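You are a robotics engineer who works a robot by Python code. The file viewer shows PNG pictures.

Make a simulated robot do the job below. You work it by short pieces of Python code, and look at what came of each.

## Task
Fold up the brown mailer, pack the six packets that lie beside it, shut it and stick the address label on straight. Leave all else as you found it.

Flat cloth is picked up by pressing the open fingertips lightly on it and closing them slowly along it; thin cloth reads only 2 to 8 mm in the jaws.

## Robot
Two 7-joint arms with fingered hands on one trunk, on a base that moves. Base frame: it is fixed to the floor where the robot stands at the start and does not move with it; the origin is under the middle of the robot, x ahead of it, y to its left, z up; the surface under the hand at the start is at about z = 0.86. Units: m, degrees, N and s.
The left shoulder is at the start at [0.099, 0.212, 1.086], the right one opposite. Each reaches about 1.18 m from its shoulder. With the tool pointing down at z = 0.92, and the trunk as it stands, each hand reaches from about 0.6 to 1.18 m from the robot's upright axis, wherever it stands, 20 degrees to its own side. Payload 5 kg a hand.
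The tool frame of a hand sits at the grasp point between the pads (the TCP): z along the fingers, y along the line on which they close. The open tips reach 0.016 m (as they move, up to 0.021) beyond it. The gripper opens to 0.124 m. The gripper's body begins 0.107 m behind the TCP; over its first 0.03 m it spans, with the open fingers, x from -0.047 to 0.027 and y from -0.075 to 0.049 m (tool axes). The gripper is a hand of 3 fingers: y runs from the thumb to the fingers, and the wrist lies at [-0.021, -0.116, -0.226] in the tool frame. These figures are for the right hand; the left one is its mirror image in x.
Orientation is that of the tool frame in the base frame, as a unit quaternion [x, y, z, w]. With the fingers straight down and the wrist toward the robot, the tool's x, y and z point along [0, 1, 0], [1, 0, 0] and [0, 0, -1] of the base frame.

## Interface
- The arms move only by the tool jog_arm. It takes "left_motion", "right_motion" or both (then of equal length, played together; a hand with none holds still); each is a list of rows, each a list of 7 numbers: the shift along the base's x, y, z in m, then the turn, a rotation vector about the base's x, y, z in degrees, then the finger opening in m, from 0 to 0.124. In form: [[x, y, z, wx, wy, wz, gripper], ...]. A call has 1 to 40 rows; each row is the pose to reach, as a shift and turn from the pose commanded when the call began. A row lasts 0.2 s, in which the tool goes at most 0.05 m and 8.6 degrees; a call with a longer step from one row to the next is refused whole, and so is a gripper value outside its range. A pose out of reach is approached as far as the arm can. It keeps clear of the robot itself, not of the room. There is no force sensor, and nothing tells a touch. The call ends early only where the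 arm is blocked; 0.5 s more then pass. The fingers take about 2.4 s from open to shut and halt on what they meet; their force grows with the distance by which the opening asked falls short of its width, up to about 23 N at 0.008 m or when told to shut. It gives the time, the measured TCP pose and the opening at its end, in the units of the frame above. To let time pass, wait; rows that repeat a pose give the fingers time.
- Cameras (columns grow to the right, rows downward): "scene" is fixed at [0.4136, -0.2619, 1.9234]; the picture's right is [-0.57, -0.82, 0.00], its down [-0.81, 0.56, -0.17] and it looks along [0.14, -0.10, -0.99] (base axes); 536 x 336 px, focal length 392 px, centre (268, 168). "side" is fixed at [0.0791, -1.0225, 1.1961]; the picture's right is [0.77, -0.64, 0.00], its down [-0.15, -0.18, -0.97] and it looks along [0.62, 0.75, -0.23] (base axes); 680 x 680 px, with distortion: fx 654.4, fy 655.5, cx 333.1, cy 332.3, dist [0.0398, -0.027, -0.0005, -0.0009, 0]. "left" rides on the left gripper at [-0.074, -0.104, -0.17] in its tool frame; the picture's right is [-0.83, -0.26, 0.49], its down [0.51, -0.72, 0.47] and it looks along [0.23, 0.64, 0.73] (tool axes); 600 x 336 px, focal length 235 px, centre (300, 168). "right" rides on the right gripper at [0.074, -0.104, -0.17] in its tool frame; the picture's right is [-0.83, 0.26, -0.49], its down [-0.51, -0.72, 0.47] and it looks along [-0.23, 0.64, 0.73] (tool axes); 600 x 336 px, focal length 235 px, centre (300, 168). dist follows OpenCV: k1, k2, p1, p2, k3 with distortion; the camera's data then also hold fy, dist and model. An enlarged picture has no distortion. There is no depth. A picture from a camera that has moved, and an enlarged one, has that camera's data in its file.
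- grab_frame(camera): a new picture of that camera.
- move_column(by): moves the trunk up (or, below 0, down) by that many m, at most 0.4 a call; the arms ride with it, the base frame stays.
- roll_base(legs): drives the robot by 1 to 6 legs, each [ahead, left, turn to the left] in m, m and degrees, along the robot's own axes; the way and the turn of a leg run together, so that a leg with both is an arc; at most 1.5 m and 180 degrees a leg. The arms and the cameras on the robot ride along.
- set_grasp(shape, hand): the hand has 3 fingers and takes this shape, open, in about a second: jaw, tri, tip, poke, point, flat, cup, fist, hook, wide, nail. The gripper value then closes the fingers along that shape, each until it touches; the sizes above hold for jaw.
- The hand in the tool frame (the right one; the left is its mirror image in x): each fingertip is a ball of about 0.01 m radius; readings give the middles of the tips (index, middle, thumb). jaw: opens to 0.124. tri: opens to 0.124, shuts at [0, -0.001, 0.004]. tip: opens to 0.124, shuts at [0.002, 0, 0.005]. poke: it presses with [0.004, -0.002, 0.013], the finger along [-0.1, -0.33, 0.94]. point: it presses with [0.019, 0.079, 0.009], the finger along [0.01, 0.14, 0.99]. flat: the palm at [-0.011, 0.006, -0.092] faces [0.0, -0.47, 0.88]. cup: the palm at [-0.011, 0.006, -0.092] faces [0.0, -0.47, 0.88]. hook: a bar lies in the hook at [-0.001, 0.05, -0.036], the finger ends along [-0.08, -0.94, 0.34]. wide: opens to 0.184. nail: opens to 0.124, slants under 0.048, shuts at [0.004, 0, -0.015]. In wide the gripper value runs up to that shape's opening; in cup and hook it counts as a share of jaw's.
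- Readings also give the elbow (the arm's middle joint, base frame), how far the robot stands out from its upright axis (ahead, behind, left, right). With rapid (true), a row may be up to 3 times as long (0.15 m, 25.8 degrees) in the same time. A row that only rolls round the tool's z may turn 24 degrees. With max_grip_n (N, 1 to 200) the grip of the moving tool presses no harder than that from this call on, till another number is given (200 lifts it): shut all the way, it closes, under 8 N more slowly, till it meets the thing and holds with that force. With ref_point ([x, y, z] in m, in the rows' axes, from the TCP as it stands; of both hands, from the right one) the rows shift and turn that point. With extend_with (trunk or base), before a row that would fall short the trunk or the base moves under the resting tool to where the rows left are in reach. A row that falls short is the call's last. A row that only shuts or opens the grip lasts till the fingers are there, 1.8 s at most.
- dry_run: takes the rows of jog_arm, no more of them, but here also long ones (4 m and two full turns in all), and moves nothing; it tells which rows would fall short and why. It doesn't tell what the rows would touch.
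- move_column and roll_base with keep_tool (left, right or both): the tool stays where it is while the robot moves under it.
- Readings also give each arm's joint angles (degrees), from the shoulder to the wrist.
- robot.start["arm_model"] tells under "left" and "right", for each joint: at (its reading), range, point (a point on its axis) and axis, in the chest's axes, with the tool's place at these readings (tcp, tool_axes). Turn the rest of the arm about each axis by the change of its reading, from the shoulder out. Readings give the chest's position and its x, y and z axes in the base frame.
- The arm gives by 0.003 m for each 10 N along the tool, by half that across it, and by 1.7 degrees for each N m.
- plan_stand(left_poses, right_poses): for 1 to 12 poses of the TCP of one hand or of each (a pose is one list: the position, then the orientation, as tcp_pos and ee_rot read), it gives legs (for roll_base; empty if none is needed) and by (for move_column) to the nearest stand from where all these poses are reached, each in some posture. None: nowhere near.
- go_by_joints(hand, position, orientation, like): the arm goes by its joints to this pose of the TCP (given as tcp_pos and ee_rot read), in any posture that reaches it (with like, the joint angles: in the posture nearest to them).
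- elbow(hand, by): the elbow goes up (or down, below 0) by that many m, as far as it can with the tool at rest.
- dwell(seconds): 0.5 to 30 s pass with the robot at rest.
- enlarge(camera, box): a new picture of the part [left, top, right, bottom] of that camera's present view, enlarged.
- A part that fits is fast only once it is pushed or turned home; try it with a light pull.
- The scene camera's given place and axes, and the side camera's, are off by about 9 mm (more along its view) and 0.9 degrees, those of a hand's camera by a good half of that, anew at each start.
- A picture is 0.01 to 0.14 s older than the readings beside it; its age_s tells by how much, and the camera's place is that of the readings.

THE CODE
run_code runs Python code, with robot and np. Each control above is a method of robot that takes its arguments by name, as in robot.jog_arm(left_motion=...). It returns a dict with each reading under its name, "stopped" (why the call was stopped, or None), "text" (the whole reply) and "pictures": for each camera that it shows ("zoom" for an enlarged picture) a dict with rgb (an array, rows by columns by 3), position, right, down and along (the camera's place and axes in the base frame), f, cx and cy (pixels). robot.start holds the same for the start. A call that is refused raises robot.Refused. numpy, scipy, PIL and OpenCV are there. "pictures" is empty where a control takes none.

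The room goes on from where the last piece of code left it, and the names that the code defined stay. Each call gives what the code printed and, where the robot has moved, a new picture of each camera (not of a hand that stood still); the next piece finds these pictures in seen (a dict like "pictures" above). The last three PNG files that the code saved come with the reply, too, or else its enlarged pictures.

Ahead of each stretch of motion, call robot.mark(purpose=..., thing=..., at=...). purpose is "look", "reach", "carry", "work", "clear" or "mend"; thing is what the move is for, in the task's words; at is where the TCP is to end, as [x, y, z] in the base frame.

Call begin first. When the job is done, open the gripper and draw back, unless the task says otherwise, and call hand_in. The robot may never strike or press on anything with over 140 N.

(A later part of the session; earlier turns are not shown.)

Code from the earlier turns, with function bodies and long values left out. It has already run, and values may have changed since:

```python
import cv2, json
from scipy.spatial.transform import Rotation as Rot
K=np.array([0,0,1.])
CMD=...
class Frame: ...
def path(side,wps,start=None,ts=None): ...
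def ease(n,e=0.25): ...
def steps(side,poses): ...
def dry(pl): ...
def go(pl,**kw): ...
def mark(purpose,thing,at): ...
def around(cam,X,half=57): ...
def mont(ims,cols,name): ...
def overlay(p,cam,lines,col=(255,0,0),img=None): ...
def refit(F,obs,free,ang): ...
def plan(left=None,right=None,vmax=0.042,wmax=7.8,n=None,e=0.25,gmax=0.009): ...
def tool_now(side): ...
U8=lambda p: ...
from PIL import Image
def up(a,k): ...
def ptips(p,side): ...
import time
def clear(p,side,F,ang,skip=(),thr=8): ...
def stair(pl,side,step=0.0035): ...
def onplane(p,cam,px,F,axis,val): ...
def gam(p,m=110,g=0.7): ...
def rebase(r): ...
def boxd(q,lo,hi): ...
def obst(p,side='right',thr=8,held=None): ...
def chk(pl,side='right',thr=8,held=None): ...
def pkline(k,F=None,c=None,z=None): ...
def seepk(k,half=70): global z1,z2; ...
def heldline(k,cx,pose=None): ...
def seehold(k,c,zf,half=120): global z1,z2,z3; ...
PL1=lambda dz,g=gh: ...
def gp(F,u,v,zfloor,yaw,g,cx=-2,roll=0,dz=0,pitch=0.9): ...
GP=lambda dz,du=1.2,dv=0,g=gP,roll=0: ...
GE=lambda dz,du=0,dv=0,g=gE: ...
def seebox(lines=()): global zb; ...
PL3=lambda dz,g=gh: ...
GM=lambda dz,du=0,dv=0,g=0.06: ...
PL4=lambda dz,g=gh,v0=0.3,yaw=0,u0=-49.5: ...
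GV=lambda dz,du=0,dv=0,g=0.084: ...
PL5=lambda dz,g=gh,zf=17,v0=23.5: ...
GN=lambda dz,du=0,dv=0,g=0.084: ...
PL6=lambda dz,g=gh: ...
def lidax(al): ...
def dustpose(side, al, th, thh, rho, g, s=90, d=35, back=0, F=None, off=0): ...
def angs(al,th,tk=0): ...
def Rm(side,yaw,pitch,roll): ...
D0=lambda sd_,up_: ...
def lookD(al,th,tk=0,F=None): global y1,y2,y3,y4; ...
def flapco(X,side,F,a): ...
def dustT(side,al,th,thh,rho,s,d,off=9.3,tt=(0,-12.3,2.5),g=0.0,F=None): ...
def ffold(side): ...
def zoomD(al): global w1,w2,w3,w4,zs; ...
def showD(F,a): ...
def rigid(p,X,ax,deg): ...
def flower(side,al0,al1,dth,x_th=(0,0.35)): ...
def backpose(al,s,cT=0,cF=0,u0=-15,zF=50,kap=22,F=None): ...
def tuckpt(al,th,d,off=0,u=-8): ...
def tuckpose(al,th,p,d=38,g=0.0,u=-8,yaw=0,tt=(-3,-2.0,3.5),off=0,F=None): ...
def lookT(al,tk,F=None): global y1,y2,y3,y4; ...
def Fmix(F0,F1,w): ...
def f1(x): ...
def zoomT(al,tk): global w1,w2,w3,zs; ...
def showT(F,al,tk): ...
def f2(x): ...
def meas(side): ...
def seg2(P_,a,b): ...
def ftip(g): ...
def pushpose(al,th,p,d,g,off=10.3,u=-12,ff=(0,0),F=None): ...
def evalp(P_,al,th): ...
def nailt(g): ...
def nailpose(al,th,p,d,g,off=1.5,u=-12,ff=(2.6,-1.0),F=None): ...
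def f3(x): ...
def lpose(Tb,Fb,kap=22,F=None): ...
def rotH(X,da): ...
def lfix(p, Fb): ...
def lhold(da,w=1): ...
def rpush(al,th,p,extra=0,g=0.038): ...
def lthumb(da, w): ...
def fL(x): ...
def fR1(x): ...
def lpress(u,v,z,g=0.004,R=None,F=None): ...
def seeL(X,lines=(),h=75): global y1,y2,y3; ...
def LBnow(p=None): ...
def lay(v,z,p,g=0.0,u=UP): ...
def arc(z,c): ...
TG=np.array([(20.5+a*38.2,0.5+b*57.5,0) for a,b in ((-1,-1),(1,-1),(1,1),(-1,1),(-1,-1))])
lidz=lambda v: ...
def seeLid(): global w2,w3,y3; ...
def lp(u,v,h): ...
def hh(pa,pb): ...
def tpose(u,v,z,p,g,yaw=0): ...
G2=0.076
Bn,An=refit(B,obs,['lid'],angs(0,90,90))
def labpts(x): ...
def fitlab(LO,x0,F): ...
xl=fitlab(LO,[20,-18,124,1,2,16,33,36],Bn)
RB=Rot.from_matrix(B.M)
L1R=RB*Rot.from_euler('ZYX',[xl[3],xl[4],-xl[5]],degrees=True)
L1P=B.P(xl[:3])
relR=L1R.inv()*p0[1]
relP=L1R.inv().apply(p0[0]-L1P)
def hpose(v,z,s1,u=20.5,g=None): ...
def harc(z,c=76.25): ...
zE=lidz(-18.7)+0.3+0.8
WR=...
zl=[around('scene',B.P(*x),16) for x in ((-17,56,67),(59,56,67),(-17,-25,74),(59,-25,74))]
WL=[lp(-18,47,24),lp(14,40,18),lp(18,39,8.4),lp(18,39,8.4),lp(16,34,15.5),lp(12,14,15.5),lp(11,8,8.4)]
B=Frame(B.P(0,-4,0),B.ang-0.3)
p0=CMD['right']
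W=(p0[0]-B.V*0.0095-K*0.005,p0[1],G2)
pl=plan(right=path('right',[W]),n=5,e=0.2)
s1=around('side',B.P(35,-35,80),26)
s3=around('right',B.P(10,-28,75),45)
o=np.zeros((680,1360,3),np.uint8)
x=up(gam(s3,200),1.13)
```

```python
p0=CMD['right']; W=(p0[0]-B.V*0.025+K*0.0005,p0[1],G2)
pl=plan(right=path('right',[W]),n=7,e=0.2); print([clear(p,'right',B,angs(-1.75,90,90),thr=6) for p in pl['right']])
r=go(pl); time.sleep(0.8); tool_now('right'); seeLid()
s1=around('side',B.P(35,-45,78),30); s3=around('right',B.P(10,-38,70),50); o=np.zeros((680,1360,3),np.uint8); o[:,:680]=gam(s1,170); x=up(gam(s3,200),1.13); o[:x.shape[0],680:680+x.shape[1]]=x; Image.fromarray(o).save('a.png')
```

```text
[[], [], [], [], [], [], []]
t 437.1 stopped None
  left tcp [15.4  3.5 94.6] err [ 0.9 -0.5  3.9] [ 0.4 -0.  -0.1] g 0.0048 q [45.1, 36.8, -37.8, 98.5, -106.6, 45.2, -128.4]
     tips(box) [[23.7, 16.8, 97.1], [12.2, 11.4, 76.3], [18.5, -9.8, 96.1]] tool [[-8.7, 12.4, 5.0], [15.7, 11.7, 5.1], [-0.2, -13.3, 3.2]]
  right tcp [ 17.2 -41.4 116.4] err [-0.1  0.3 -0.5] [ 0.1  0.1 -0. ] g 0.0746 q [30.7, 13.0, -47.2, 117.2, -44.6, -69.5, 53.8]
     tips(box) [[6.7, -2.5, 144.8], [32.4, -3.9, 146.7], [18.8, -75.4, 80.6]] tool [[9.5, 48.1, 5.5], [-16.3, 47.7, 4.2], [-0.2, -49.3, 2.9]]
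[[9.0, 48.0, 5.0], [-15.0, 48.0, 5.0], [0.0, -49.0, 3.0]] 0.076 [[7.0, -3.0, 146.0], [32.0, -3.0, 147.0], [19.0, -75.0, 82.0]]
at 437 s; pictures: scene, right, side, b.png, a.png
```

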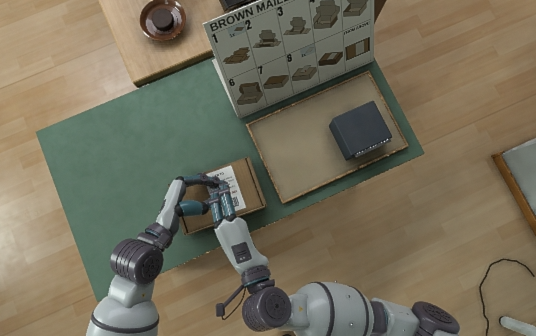

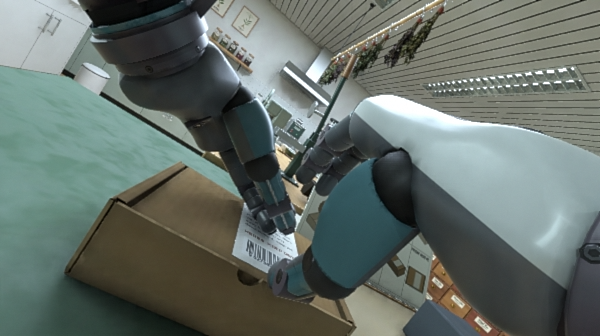

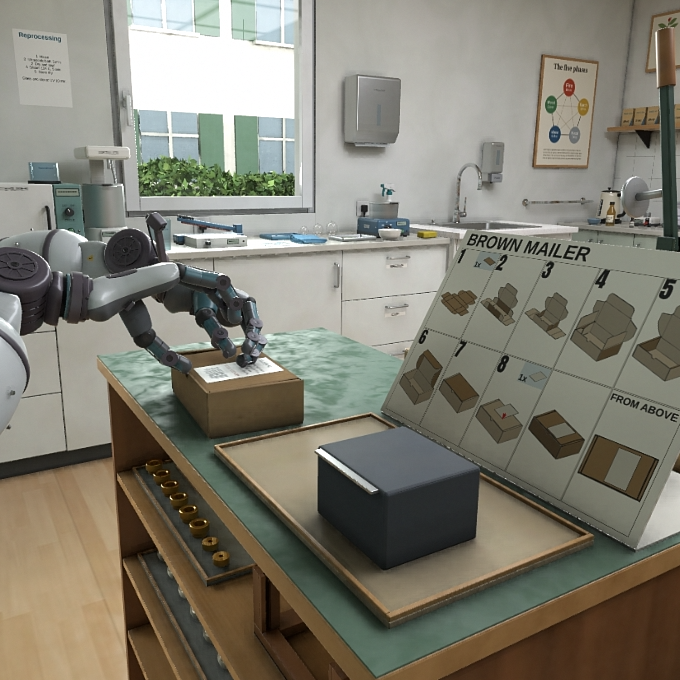

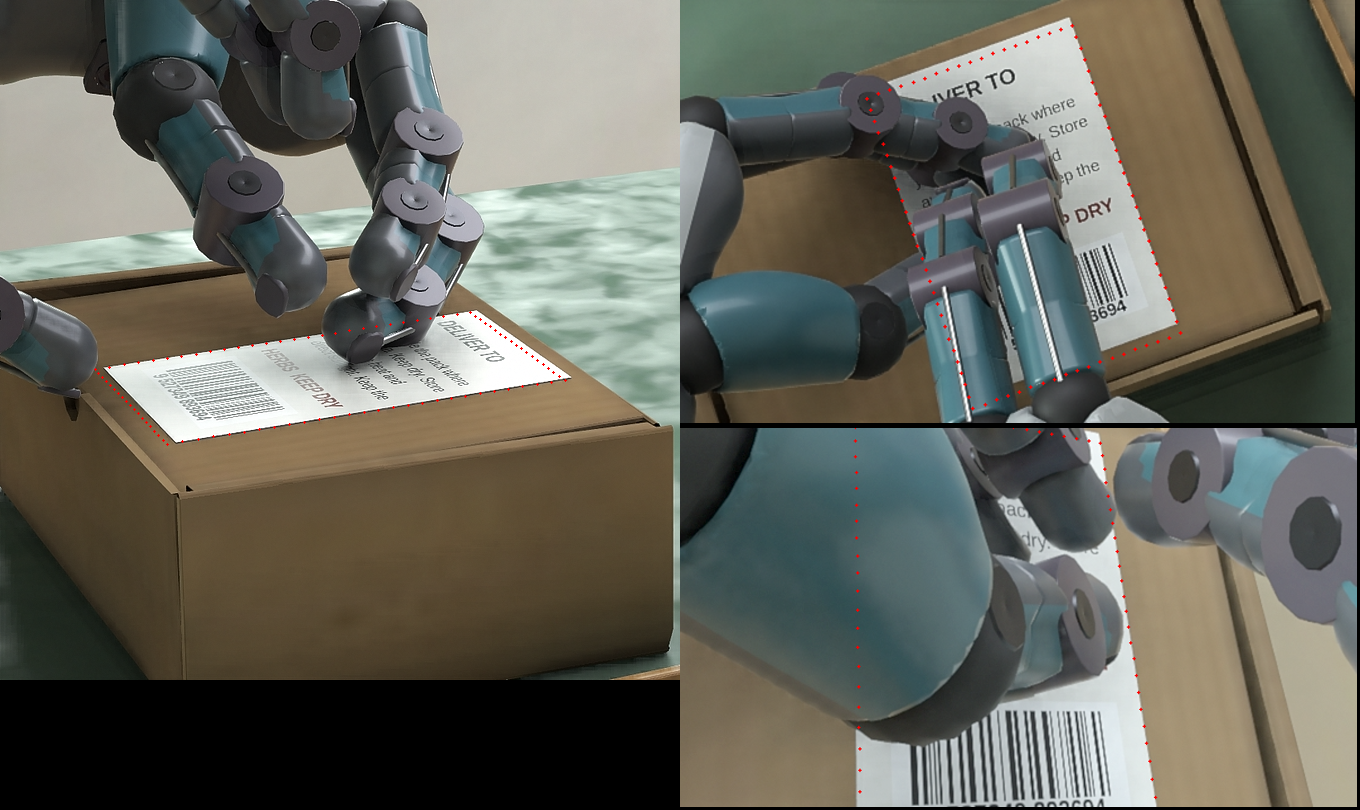

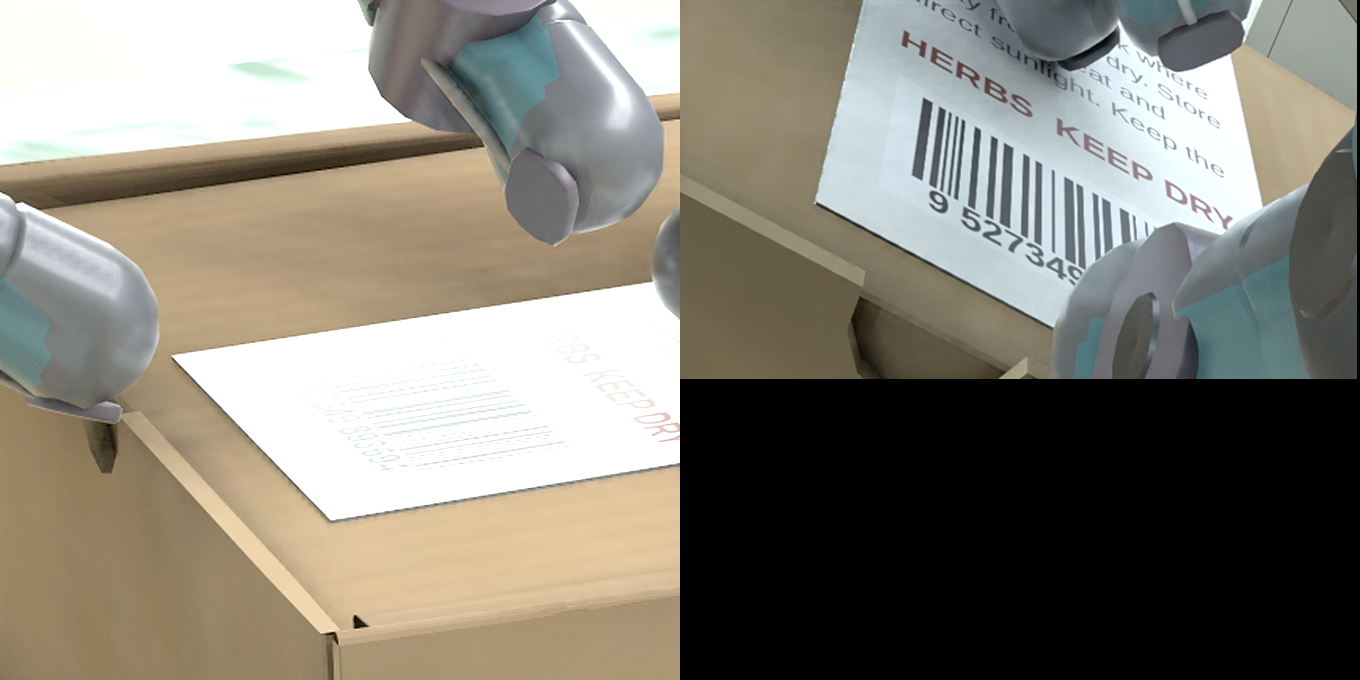

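```python
p0=CMD['right']; pl0=CMD['left']; t0=B.inv(pl0[0]+pl0[1].apply(np.array((15.1,11.8,4.4))/1000)); print(t0)
WR=[(p0[0]-B.V*0.03+K*0.012,p0[1],G2),(B.P(60,-150,160),B.R(0,48),0.09),(B.P(130,-205,195),B.R(0,52),0.11)]
WL=[lp(t0[0],t0[1],17),lp(t0[0]+1,t0[1]-5,21),lp(19.5,-31,21),lp(20,-36,17),lp(20,-36,8.4),lp(20,-36,8.4),lp(20,-36,17),lp(21,-30,22),lp(25,34,22),lp(25.5,40,17),lp(25.5,40,8.4),lp(25.5,40,8.4),lp(25.5,40,18)]
ts=np.cumsum([2,1,2,1,2,3,2,1,3,1,2,3,2]); N=int(ts[-1]); fl=path('left',WL,ts=ts); fr=path('right',WR,ts=[2,5.5,9])
pl={'left':[fl((i+1)/N) for i in range(N)],'right':[fr(s) for s in ease(10,0.25)]}; pl['right']+=[pl['right'][-1]]*(N-10); stair(pl,'right')
for a,b in zip(pl['left'],pl['right']): print(B.inv(ptips(a,'left'))[1].round(0),hh(a,b),[c for c in clear(a,'left',B,angs(-1.75,90,90),thr=3) if 'lid' not in c],end='; ')
print(steps('left',pl['left']),steps('right',pl['right']))
dry(pl); mark('work','address label',WL[4][0]); r=go(pl); time.sleep(0.3); seeLid()
```

```text
[10.937  12.0574 73.1615]
[11. 12. 77.] th-ix 19 []; [11. 12. 81.] th-ix 17 []; [12.  7. 85.] th-nail 20 []; [ 16. -12.  85.] th-nail 34 []; [ 20. -31.  84.] th-nail 53 []; [ 20. -36.  80.] th-nail 81 []; [ 20. -36.  74.] th-nail 111 []; [ 20. -36.  71.] th-nail 142 []; [ 20. -36.  71.] th-nail 167 []; [ 20. -36.  71.] th-nail 180 []; [ 20. -36.  71.] th-nail 180 []; [ 20. -36.  74.] th-nail 177 []; [ 20. -36.  80.] th-nail 174 []; [ 21. -30.  85.] th-nail 172 []; [ 23. -12.  86.] th-nail 180 []; [24. 15. 86.] th-nail 195 []; [25. 34. 87.] cam-ix 206 []; [26. 40. 82.] cam-ix 208 []; [26. 40. 76.] cam-ix 207 []; [26. 40. 73.] cam-ix 207 ['md-back 1']; [26. 40. 73.] cam-ix 207 ['md-back 1']; [26. 40. 73.] cam-ix 207 ['md-back 1']; [26. 40. 73.] cam-ix 207 ['md-back 1']; [26.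 40. 76.] cam-ix 207 []; [26. 40. 83.] cam-ix 208 []; (np.float64(0.027058973018176686), np.float64(0.0)) (np.float64(0.03153690317579906), np.float64(1.7299118858115632))
25 rows: right hand would fall short: row 10, 11, 12, 13, 14, 15, 16, 17, 18, 19, 20, 21, 22, 23, 24, 25 (row 10: joint 4 at its end (1 is at the shoulder); short by 0.008 m and 0.0 degrees; no clear posture reaches the last pose from here; it does with the base -0.071 m ahead and 0.071 to the left; it does with the tool turned by [4.0, -12.0, 8.0] degrees about the base axes; with extend_with the robot looks for a place from which the rows are in reach)
left fingertips at the last pose, as now bent (base frame): [[0.602, -0.26, 0.963], [0.6, -0.247, 0.941], [0.578, -0.248, 0.961]]
right fingertips at the last pose, as now bent (base frame): [[0.372, -0.288, 1.088], [0.366, -0.312, 1.088], [0.311, -0.282, 1.013]]
t 439.5 stopped None
  left tcp [ 25.  -44.6  92.4] err [ -4.1 -76.5  -8.9] [ 0.1  0.1 -0.3] g 0.0051 q [40.7, 39.6, -37.8, 105.8, -110.7, 43.9, -123.1]
     tips(box) [[33.3, -31.3, 94.8], [20.7, -36.7, 75.8], [28.1, -57.9, 93.9]] tool [[-8.7, 12.4, 5.0], [14.7, 11.4, 3.3], [-0.2, -13.3, 3.2]]
  right tcp [ 124.  -201.5  192.4] err [-6.   3.5 -2.6] [-0.2  0.3 -0.2] g 0.1081 q [15.4, 28.4, -49.2, 143.8, -56.4, -71.8, 58.2]
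     tips(box) [[116.0, -157.0, 239.6], [139.7, -157.7, 240.7], [124.1, -239.9, 138.9]] tool [[8.4, 64.5, 5.7], [-15.3, 65.1, 4.5], [-0.4, -65.8, 2.9]]
at 440 s; pictures: scene, right, left, side, b.png
```

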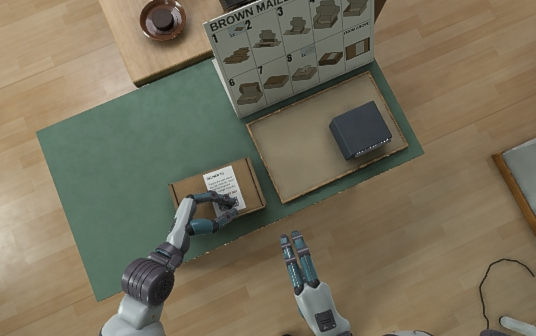

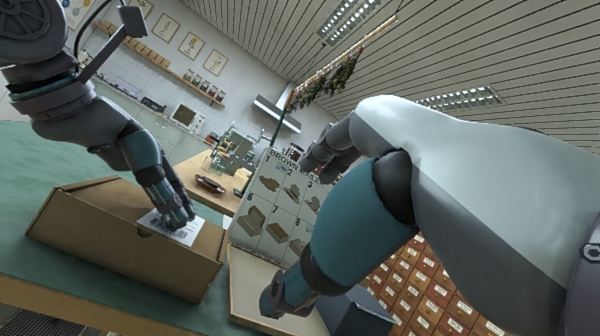

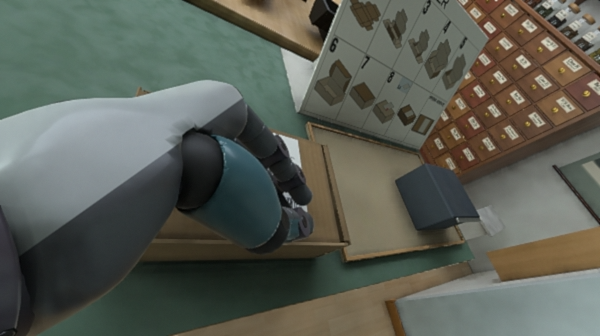

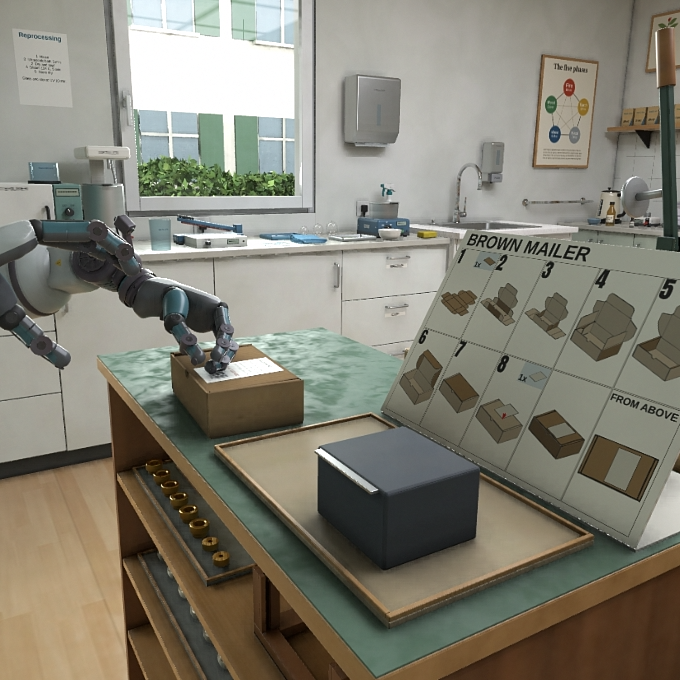

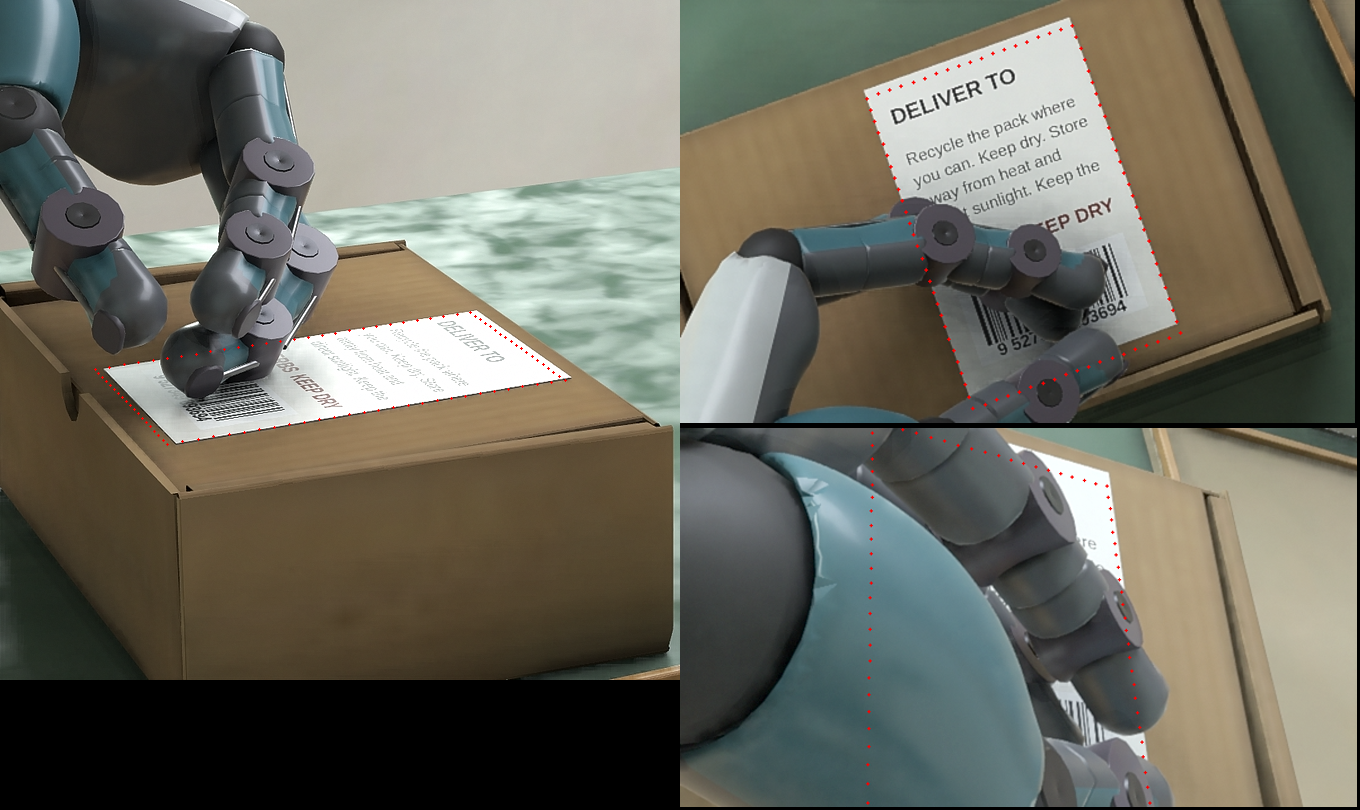

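```python
CMD['left']=list(pl['left'][9]); CMD['right']=[np.array(r['right_tcp_pos']),Rot.from_quat(r['right_ee_rot']),0.11]; tool_now('left'); print(B.inv(ptips(CMD['left'],'left')).round(1)); print(r['text'][:400])
s1=around('side',B.P(14,-30,72),22); s3=around('right',B.P(14,-32,72),32); s4=around('scene',B.P(14,-30,72),22)
o=np.zeros((760,1360,3),np.uint8); o[:680,:680]=gam(s1,255,0.9); x=up(gam(s3,200),1.13); o[:x.shape[0],680:680+x.shape[1]]=x; x=up(gam(s4,230),1.12); o[380:380+x.shape[0],680:680+x.shape[1]]=x; Image.fromarray(o).save('a.png')
```

```text
[[-10.0, 12.0, 5.0], [14.0, 11.0, 4.0], [-1.0, -13.0, 3.0]] 0.004 [[32.0, -31.0, 93.0], [20.0, -37.0, 73.0], [26.0, -57.0, 92.0]]
[[ 31.6 -31.2  91.3]
 [ 20.1 -36.1  71. ]
 [ 27.1 -57.1  90.5]]
clock: 439.5
left_tcp_pos: [0.5182, -0.2255, 0.9507]
left_ee_rot: [0.635, 0.575, -0.455, 0.242]
left_gripper_width: 0.0051
left_shape: wide
left_fingertips: [[-0.0087, 0.0124, 0.005], [0.0147, 0.0114, 0.0033], [-0.0002, -0.0133, 0.0032]]
left_joint angles: [40.7, 39.6, -37.8, 105.8, -110.7, 43.9, -123.1]
left_elbow: [0.1691, 0.3144, 1.0077]
right_tcp_pos: [0.3421, -0.2837, 1.0507]
right_ee_rot: [0
at 440 s; pictures: scene, side, a.png
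```

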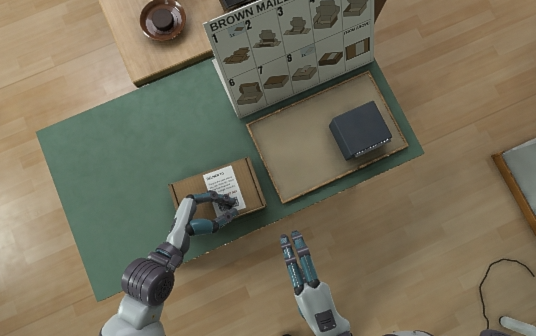

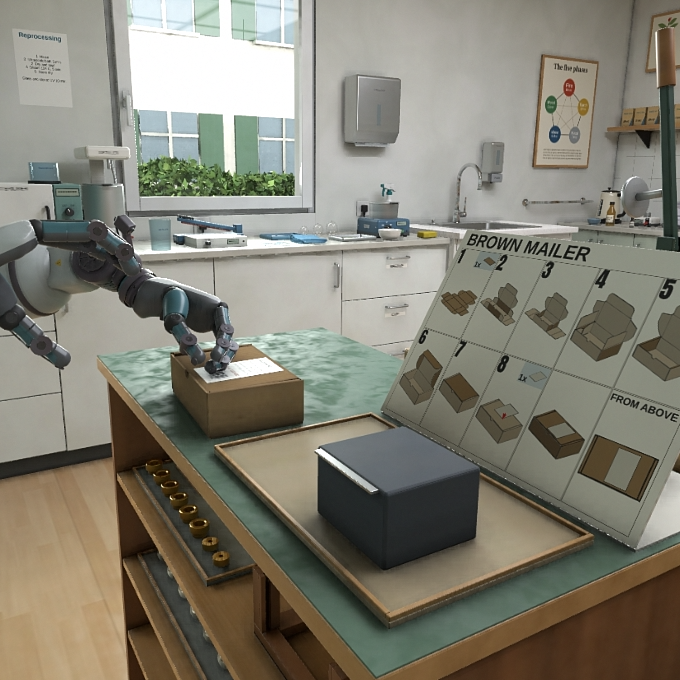

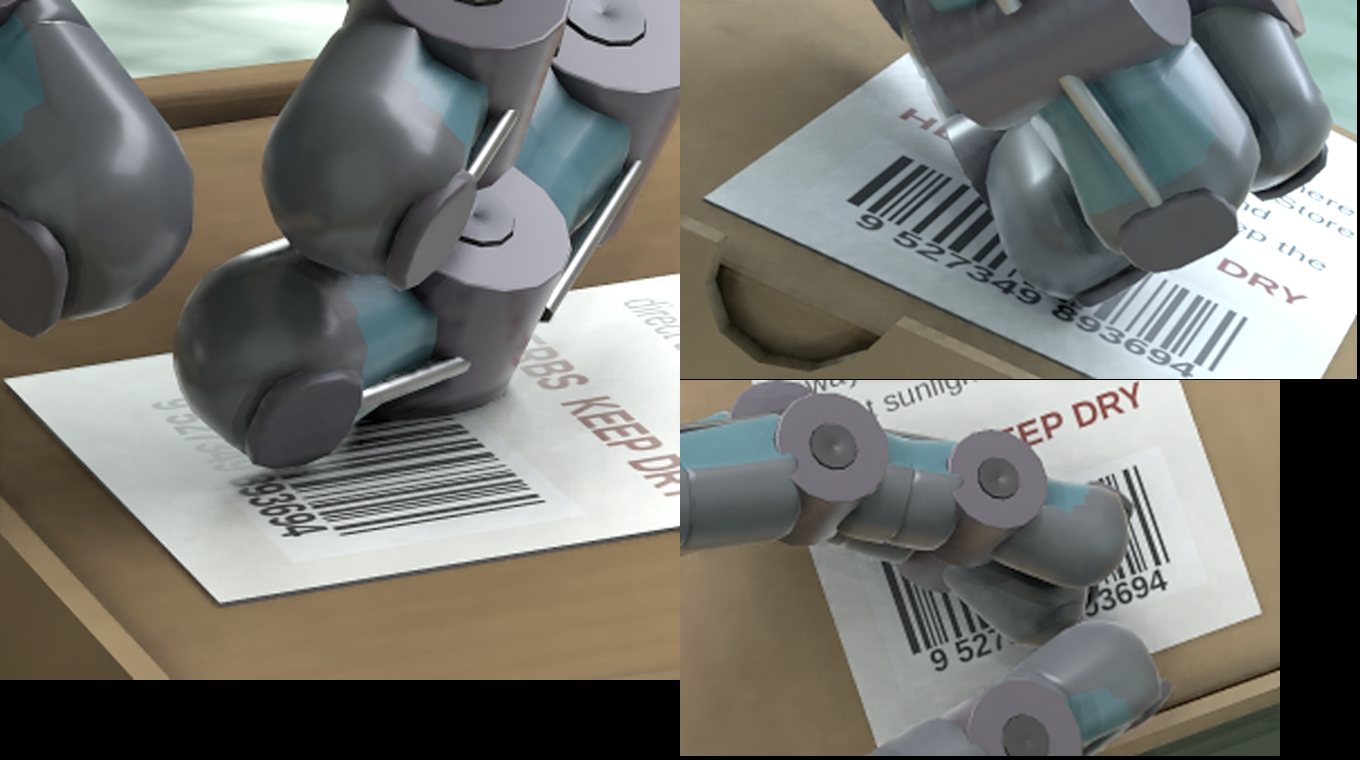

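```python
WL=[lp(20,-36,17),lp(21,-31,21),lp(26,-9,21),lp(27,-5,17),lp(27,-5,8.6),lp(27,-5,8.6),lp(27,-5,17),lp(27,0,21),lp(27,29,21),lp(27,33,17),lp(27,33,8.6),lp(27,33,8.6),lp(27,33,18)]
ts=np.cumsum([2,1,1,1,2,3,2,1,2,1,2,3,2]); N=int(ts[-1]); fl=path('left',WL,ts=ts)
pl={'left':[fl((i+1)/N) for i in range(N)]}; print(steps('left',pl['left']))
r_=dry(pl); assert 'every row' in r_['text']
mark('work','address label',WL[10][0]); r=go(pl)
p0=CMD['left']; WL=[(p0[0]+K*0.03-B.U*0.02,p0[1],0.02),(B.P(-120,5,170),p0[1],0.07),(B.P(-215,-25,190),p0[1],0.11)]
pl=plan(left=path('left',WL,ts=[2,6.5,10.5]),e=0.2,gmax=0.0125); stair(pl,'left'); print([clear(p,'left',B,angs(-1.75,90,90),thr=6) for p in pl['left']])
r_=dry(pl); assert 'every row' in r_['text']
mark('clear','shut mailer with its label',pl['left'][-1][0]); r=go(pl); time.sleep(1.0)
zs=[around('scene',B.P(*x),16) for x in ((-107,66,64),(107,66,64),(-107,-66,64),(107,-66,64))]
zl=[around('scene',B.P(*x),16) for x in ((-17,57,67),(59,57,67),(-17,-55,63),(59,-55,63))]
mont([gam(z,200) for z in zs+zl],2,'a.png')
w3=around('side',B.P(20,0,45),95); w1=around('right',B.P(0,-20,45),150); w2=around('left',B.P(0,0,55),140)
o=np.zeros((760,1360,3),np.uint8); o[:680,:680]=gam(w3,255,0.8); x=up(gam(w1,200),1.13); o[:x.shape[0],680:680+x.shape[1]]=x; x=up(gam(w2,230),1.13); o[380:380+x.shape[0],680:680+x.shape[1]]=x; Image.fromarray(o).save('b.png')
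```

```text
(np.float64(0.022571004430463424), np.float64(0.0))
23 rows: every row is in reach
left fingertips at the last pose, as now bent (base frame): [[0.595, -0.26, 0.963], [0.592, -0.246, 0.943], [0.571, -0.248, 0.961]]
t 444.6 stopped None
  left tcp [ 32.   25.2 100.8] err [ 1.5  0.3 -0.3] [-0.1 -0.  -0.1] g 0.0051 q [47.8, 34.3, -38.7, 96.1, -107.8, 46.6, -127.1]
     tips(box) [[40.3, 38.6, 103.2], [28.4, 33.6, 82.2], [35.2, 12.0, 102.4]] tool [[-8.7, 12.4, 5.0], [16.0, 12.3, 4.8], [-0.2, -13.3, 3.2]]
  right tcp [ 124.2 -201.2  192. ] err [ 0.1  0.2 -0.4] [ 0.1 -0.  -0.1] g 0.1082 q [15.5, 28.3, -49.2, 143.9, -56.5, -71.9, 57.9]
     tips(box) [[116.2, -156.9, 239.3], [139.9, -157.6, 240.4], [124.2, -239.5, 138.4]] tool [[8.4, 64.5, 5.7], [-15.3, 65.1, 4.5], [-0.4, -65.8, 2.9]]
[[], [], [], [], [], [], [], [], [], [], []]
11 rows: every row is in reach
left fingertips at the last pose, as now bent (base frame): [[0.606, -0.009, 1.051], [0.605, 0.003, 1.03], [0.582, 0.002, 1.05]]
t 447.3 stopped None
  left tcp [-214.3  -24.8  189.9] err [ 0.7  0.2 -0.1] [-0.1 -0.  -0.1] g 0.0578 q [41.5, 54.2, -22.7, 97.0, -80.5, 55.3, -144.7]
     tips(box) [[-206.5, 15.9, 187.0], [-218.1, 11.6, 165.8], [-210.6, -65.0, 197.7]] tool [[-9.4, 40.2, 4.6], [15.1, 40.8, 4.7], [-0.3, -41.0, 3.2]]
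  right tcp [ 122.9 -200.1  192.3] err [-1.2  1.4 -0.1] [-0.1 -0.1 -0.1] g 0.1082 q [15.4, 28.3, -49.2, 143.8, -56.5, -71.9, 58.1]
     tips(box) [[114.8, -155.6, 239.4], [138.5, -156.3, 240.5], [122.9, -238.6, 138.9]] tool [[8.4, 64.5, 5.7], [-15.3, 65.1, 4.5], [-0.4, -65.8, 2.9]]
at 448 s; pictures: scene, left, side, a.png, b.png
```

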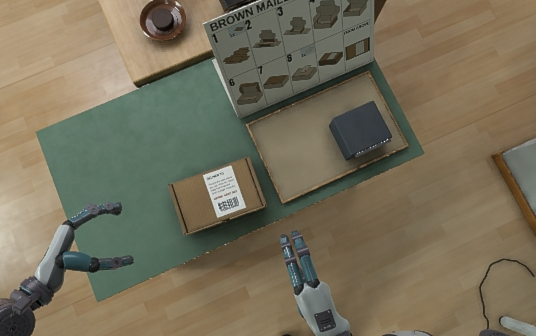

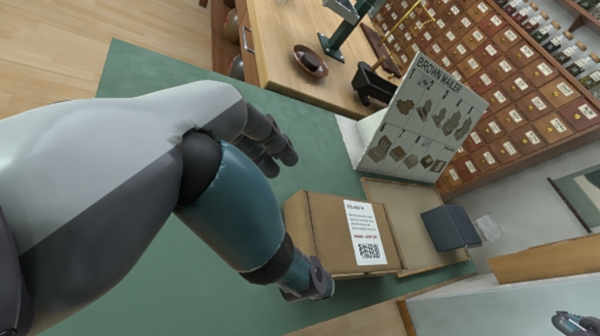

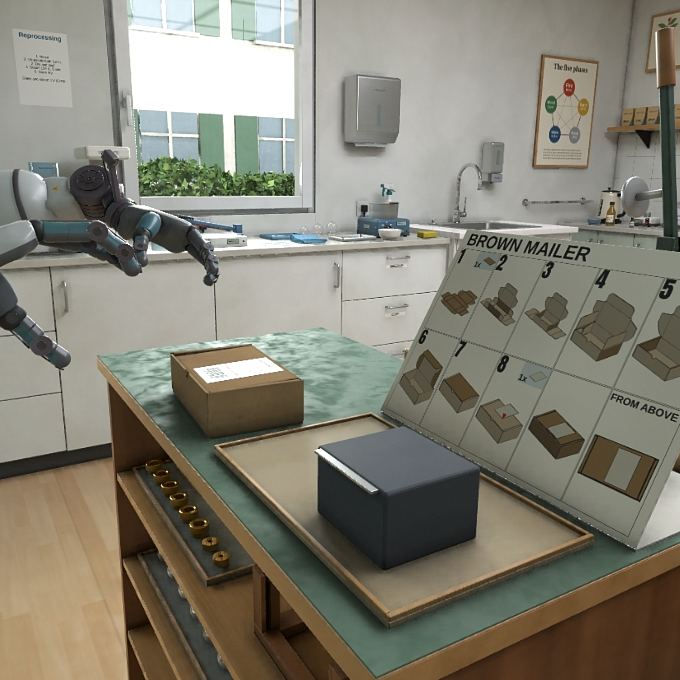

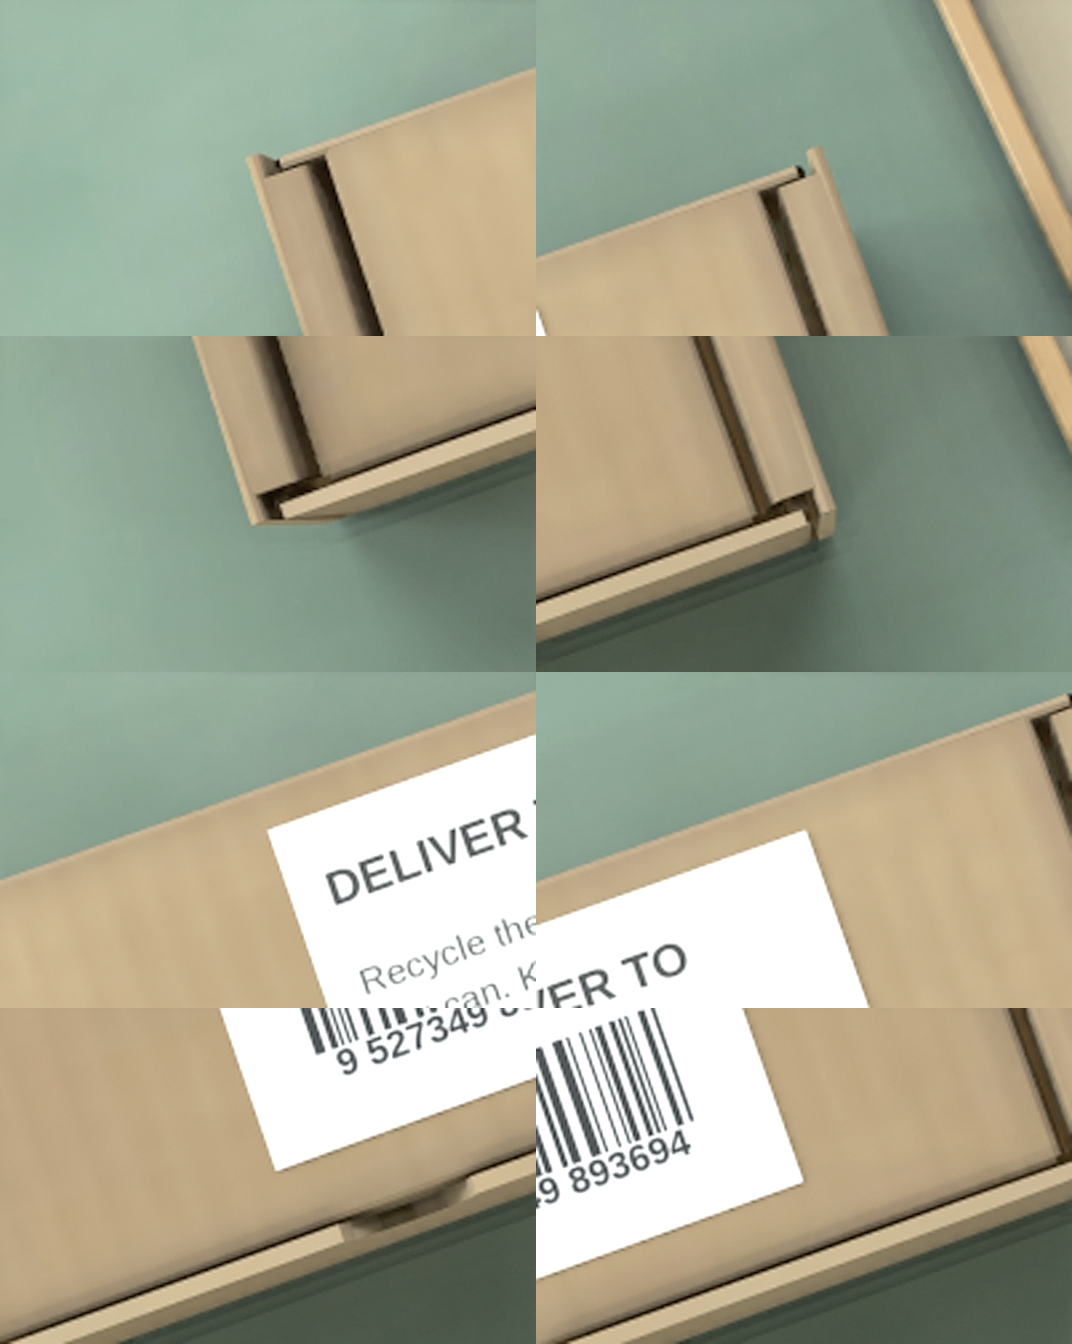

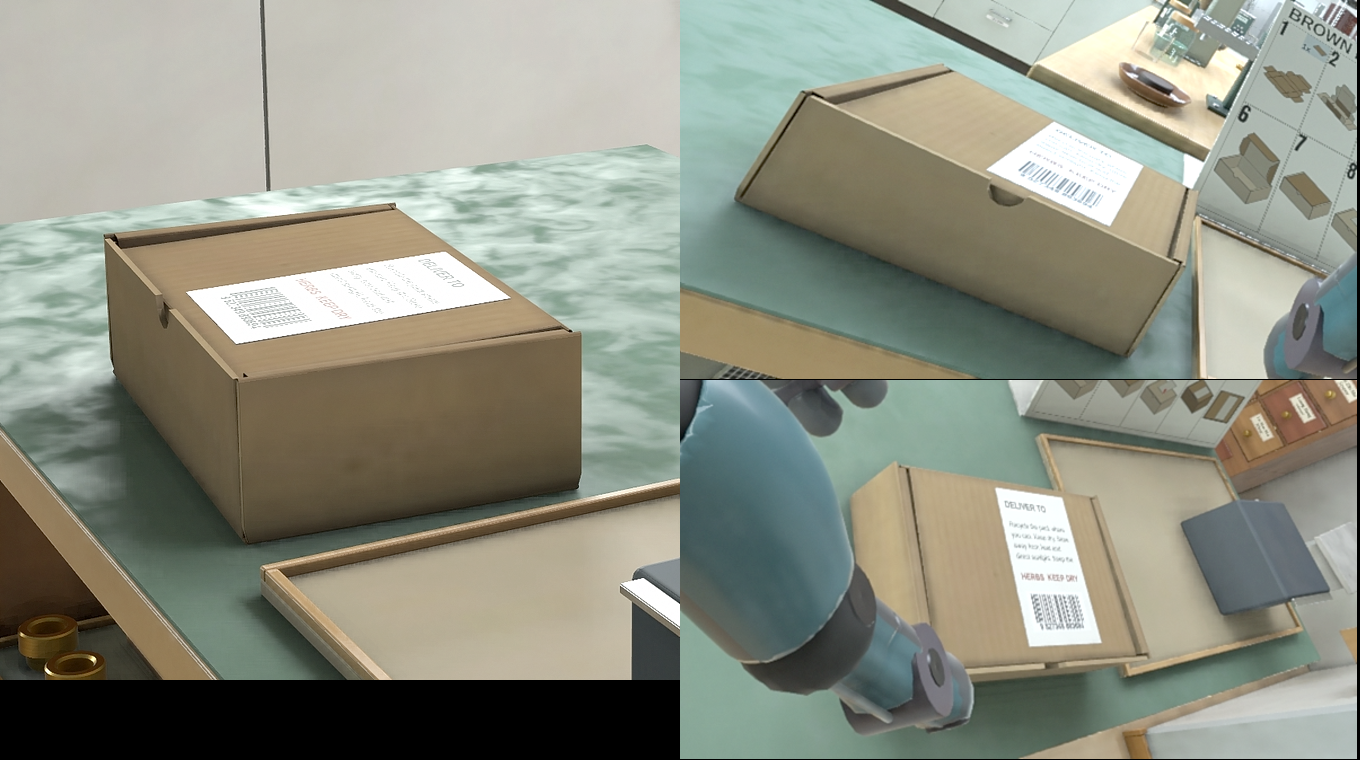

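```python
obs=[('scene',zs[0],'outL',(-172.8,68.3),0,(246,158)),('scene',zs[1],'outR',(172.8,68.3),0,(820-536,147)),('scene',zs[2],'outL',(-172.8,-68.3),0,(250,525-336)),('scene',zs[3],'outR',(172.8,-68.3),0,(835-536,508-336))]
Bn,An=refit(B,obs,['lid'],angs(0,90,90))
C=np.array([onplane(z,'scene',px,Bn,2,h) for z,px,h in zip(zl,((268,829-672),(806-536,829-672),(276,1171-1008),(803-536,1181-1008)),(66.7,66.7,63.3,63.3))]); print(C)
for a,b,o_ in ((0,1,0),(2,3,0),(2,0,90),(3,1,90)): d=C[b]-C[a]; print(round(np.degrees(np.arctan2(d[1],d[0]))-o_,2),end=' ')
print('centre',C.mean(0))
r=robot.dwell(seconds=4); print(r['left_gripper_width'],r['right_gripper_width'],r['clock'])
w4=around('side',B.P(20,0,45),95); print('change',np.abs(cv2.GaussianBlur(U8(w4),(0,0),2).astype(float)-cv2.GaussianBlur(U8(w3),(0,0),2)).max())
a=robot.grab_frame(camera='scene')['pictures']['scene']; b=robot.grab_frame(camera='side')['pictures']['side']; S=robot.start['pictures']
o=np.zeros((680+430,1360,3),np.uint8); o[:680,:680]=U8(S['side']); o[:680,680:]=U8(b)
for i,x in enumerate((S['scene'],a)): x=up(U8(x),1.26); o[682:682+x.shape[0],i*680:i*680+x.shape[1]]=x
Image.fromarray(o).save('a.png')
```

```text
{'lid': 88.2} tilt [-0.   1.7 -0.  -0.  -0.  -0. ] res [-0.3  0.1  0.3 -0.1 -0.1 -0.   0.1  0. ]
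at T [398.3 120.9   0. ] -4.37
[[-17.7  59.5  66.7]
 [ 58.7  59.7  66.7]
 [-17.6 -55.2  63.3]
 [ 58.8 -54.9  63.3]]
0.15 0.22 0.05 0.05 centre [20.55   2.275 65.   ]
0.1106 0.1082 451.9
change 3.0
at 452 s; pictures: scene, left, side, a.png
```

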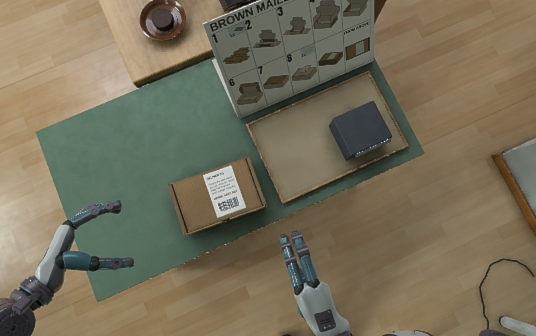

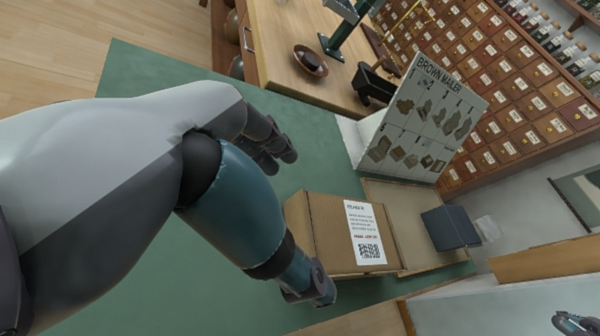

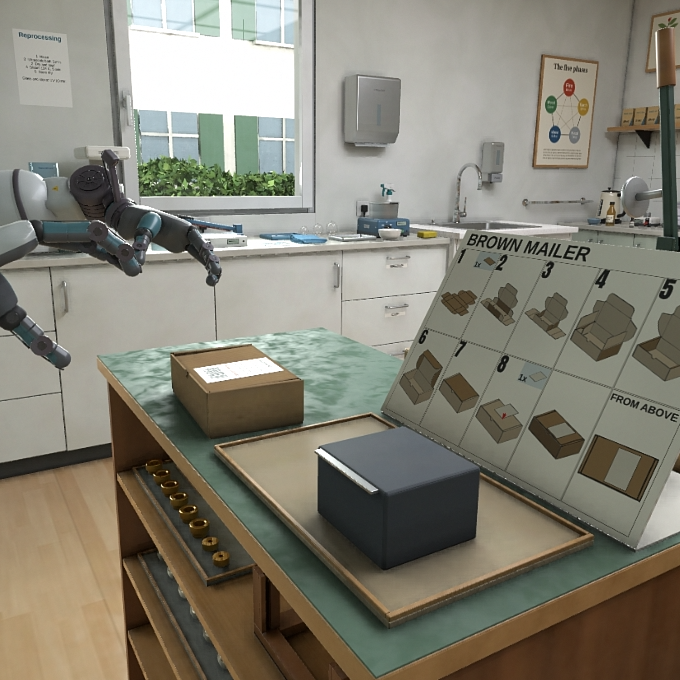

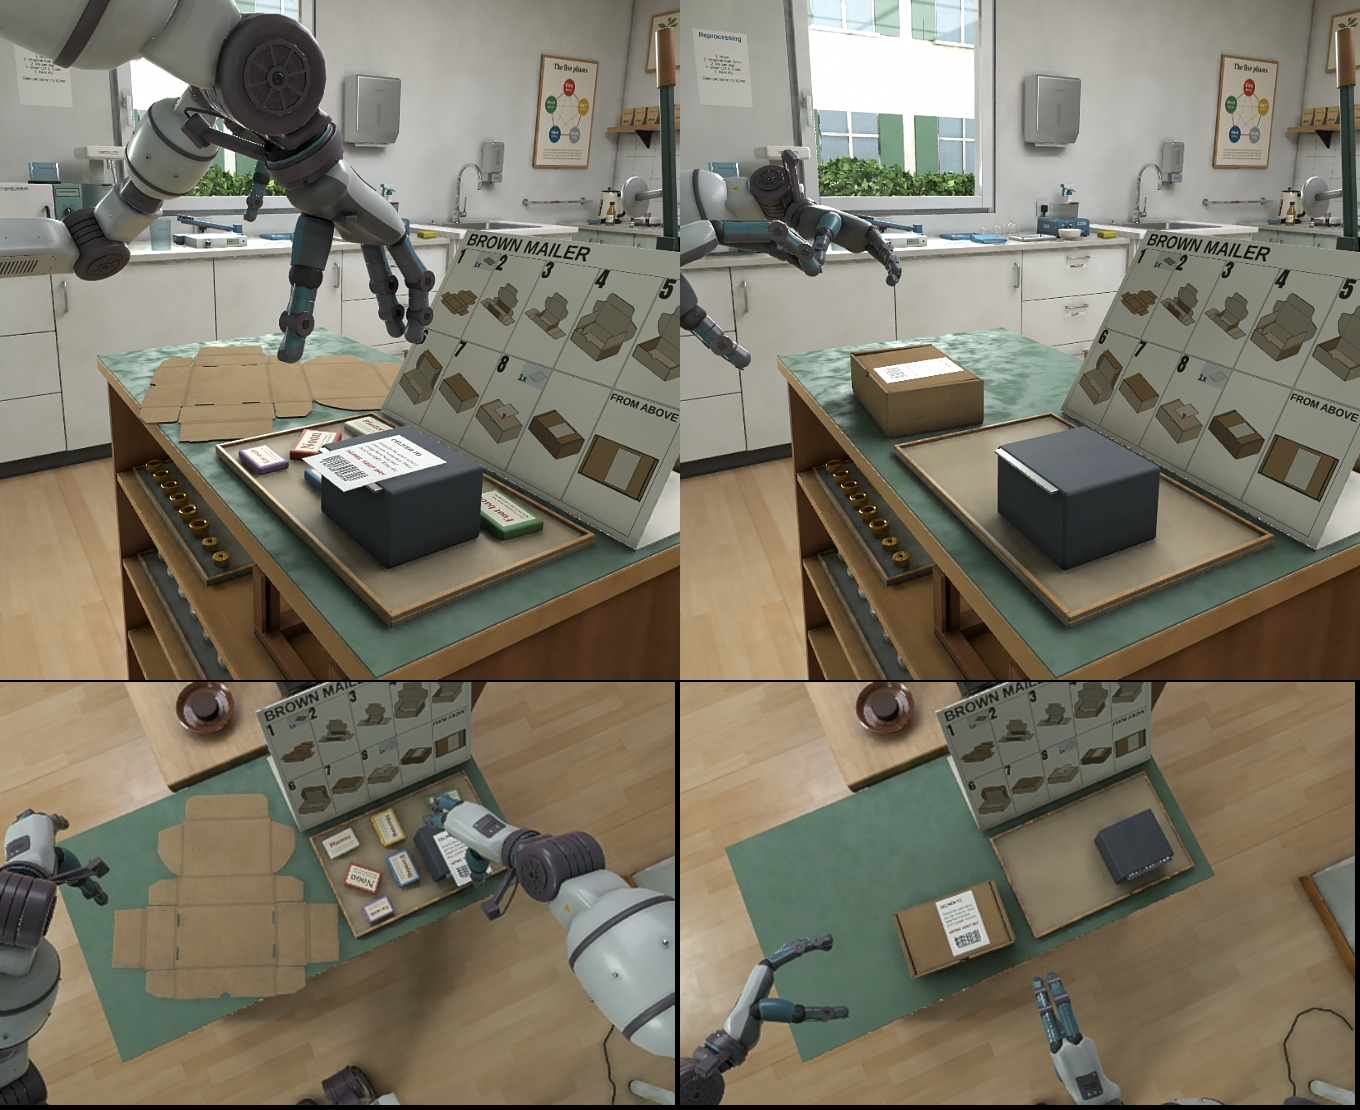

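Request:
hand_in()

```text
Handed in.
```

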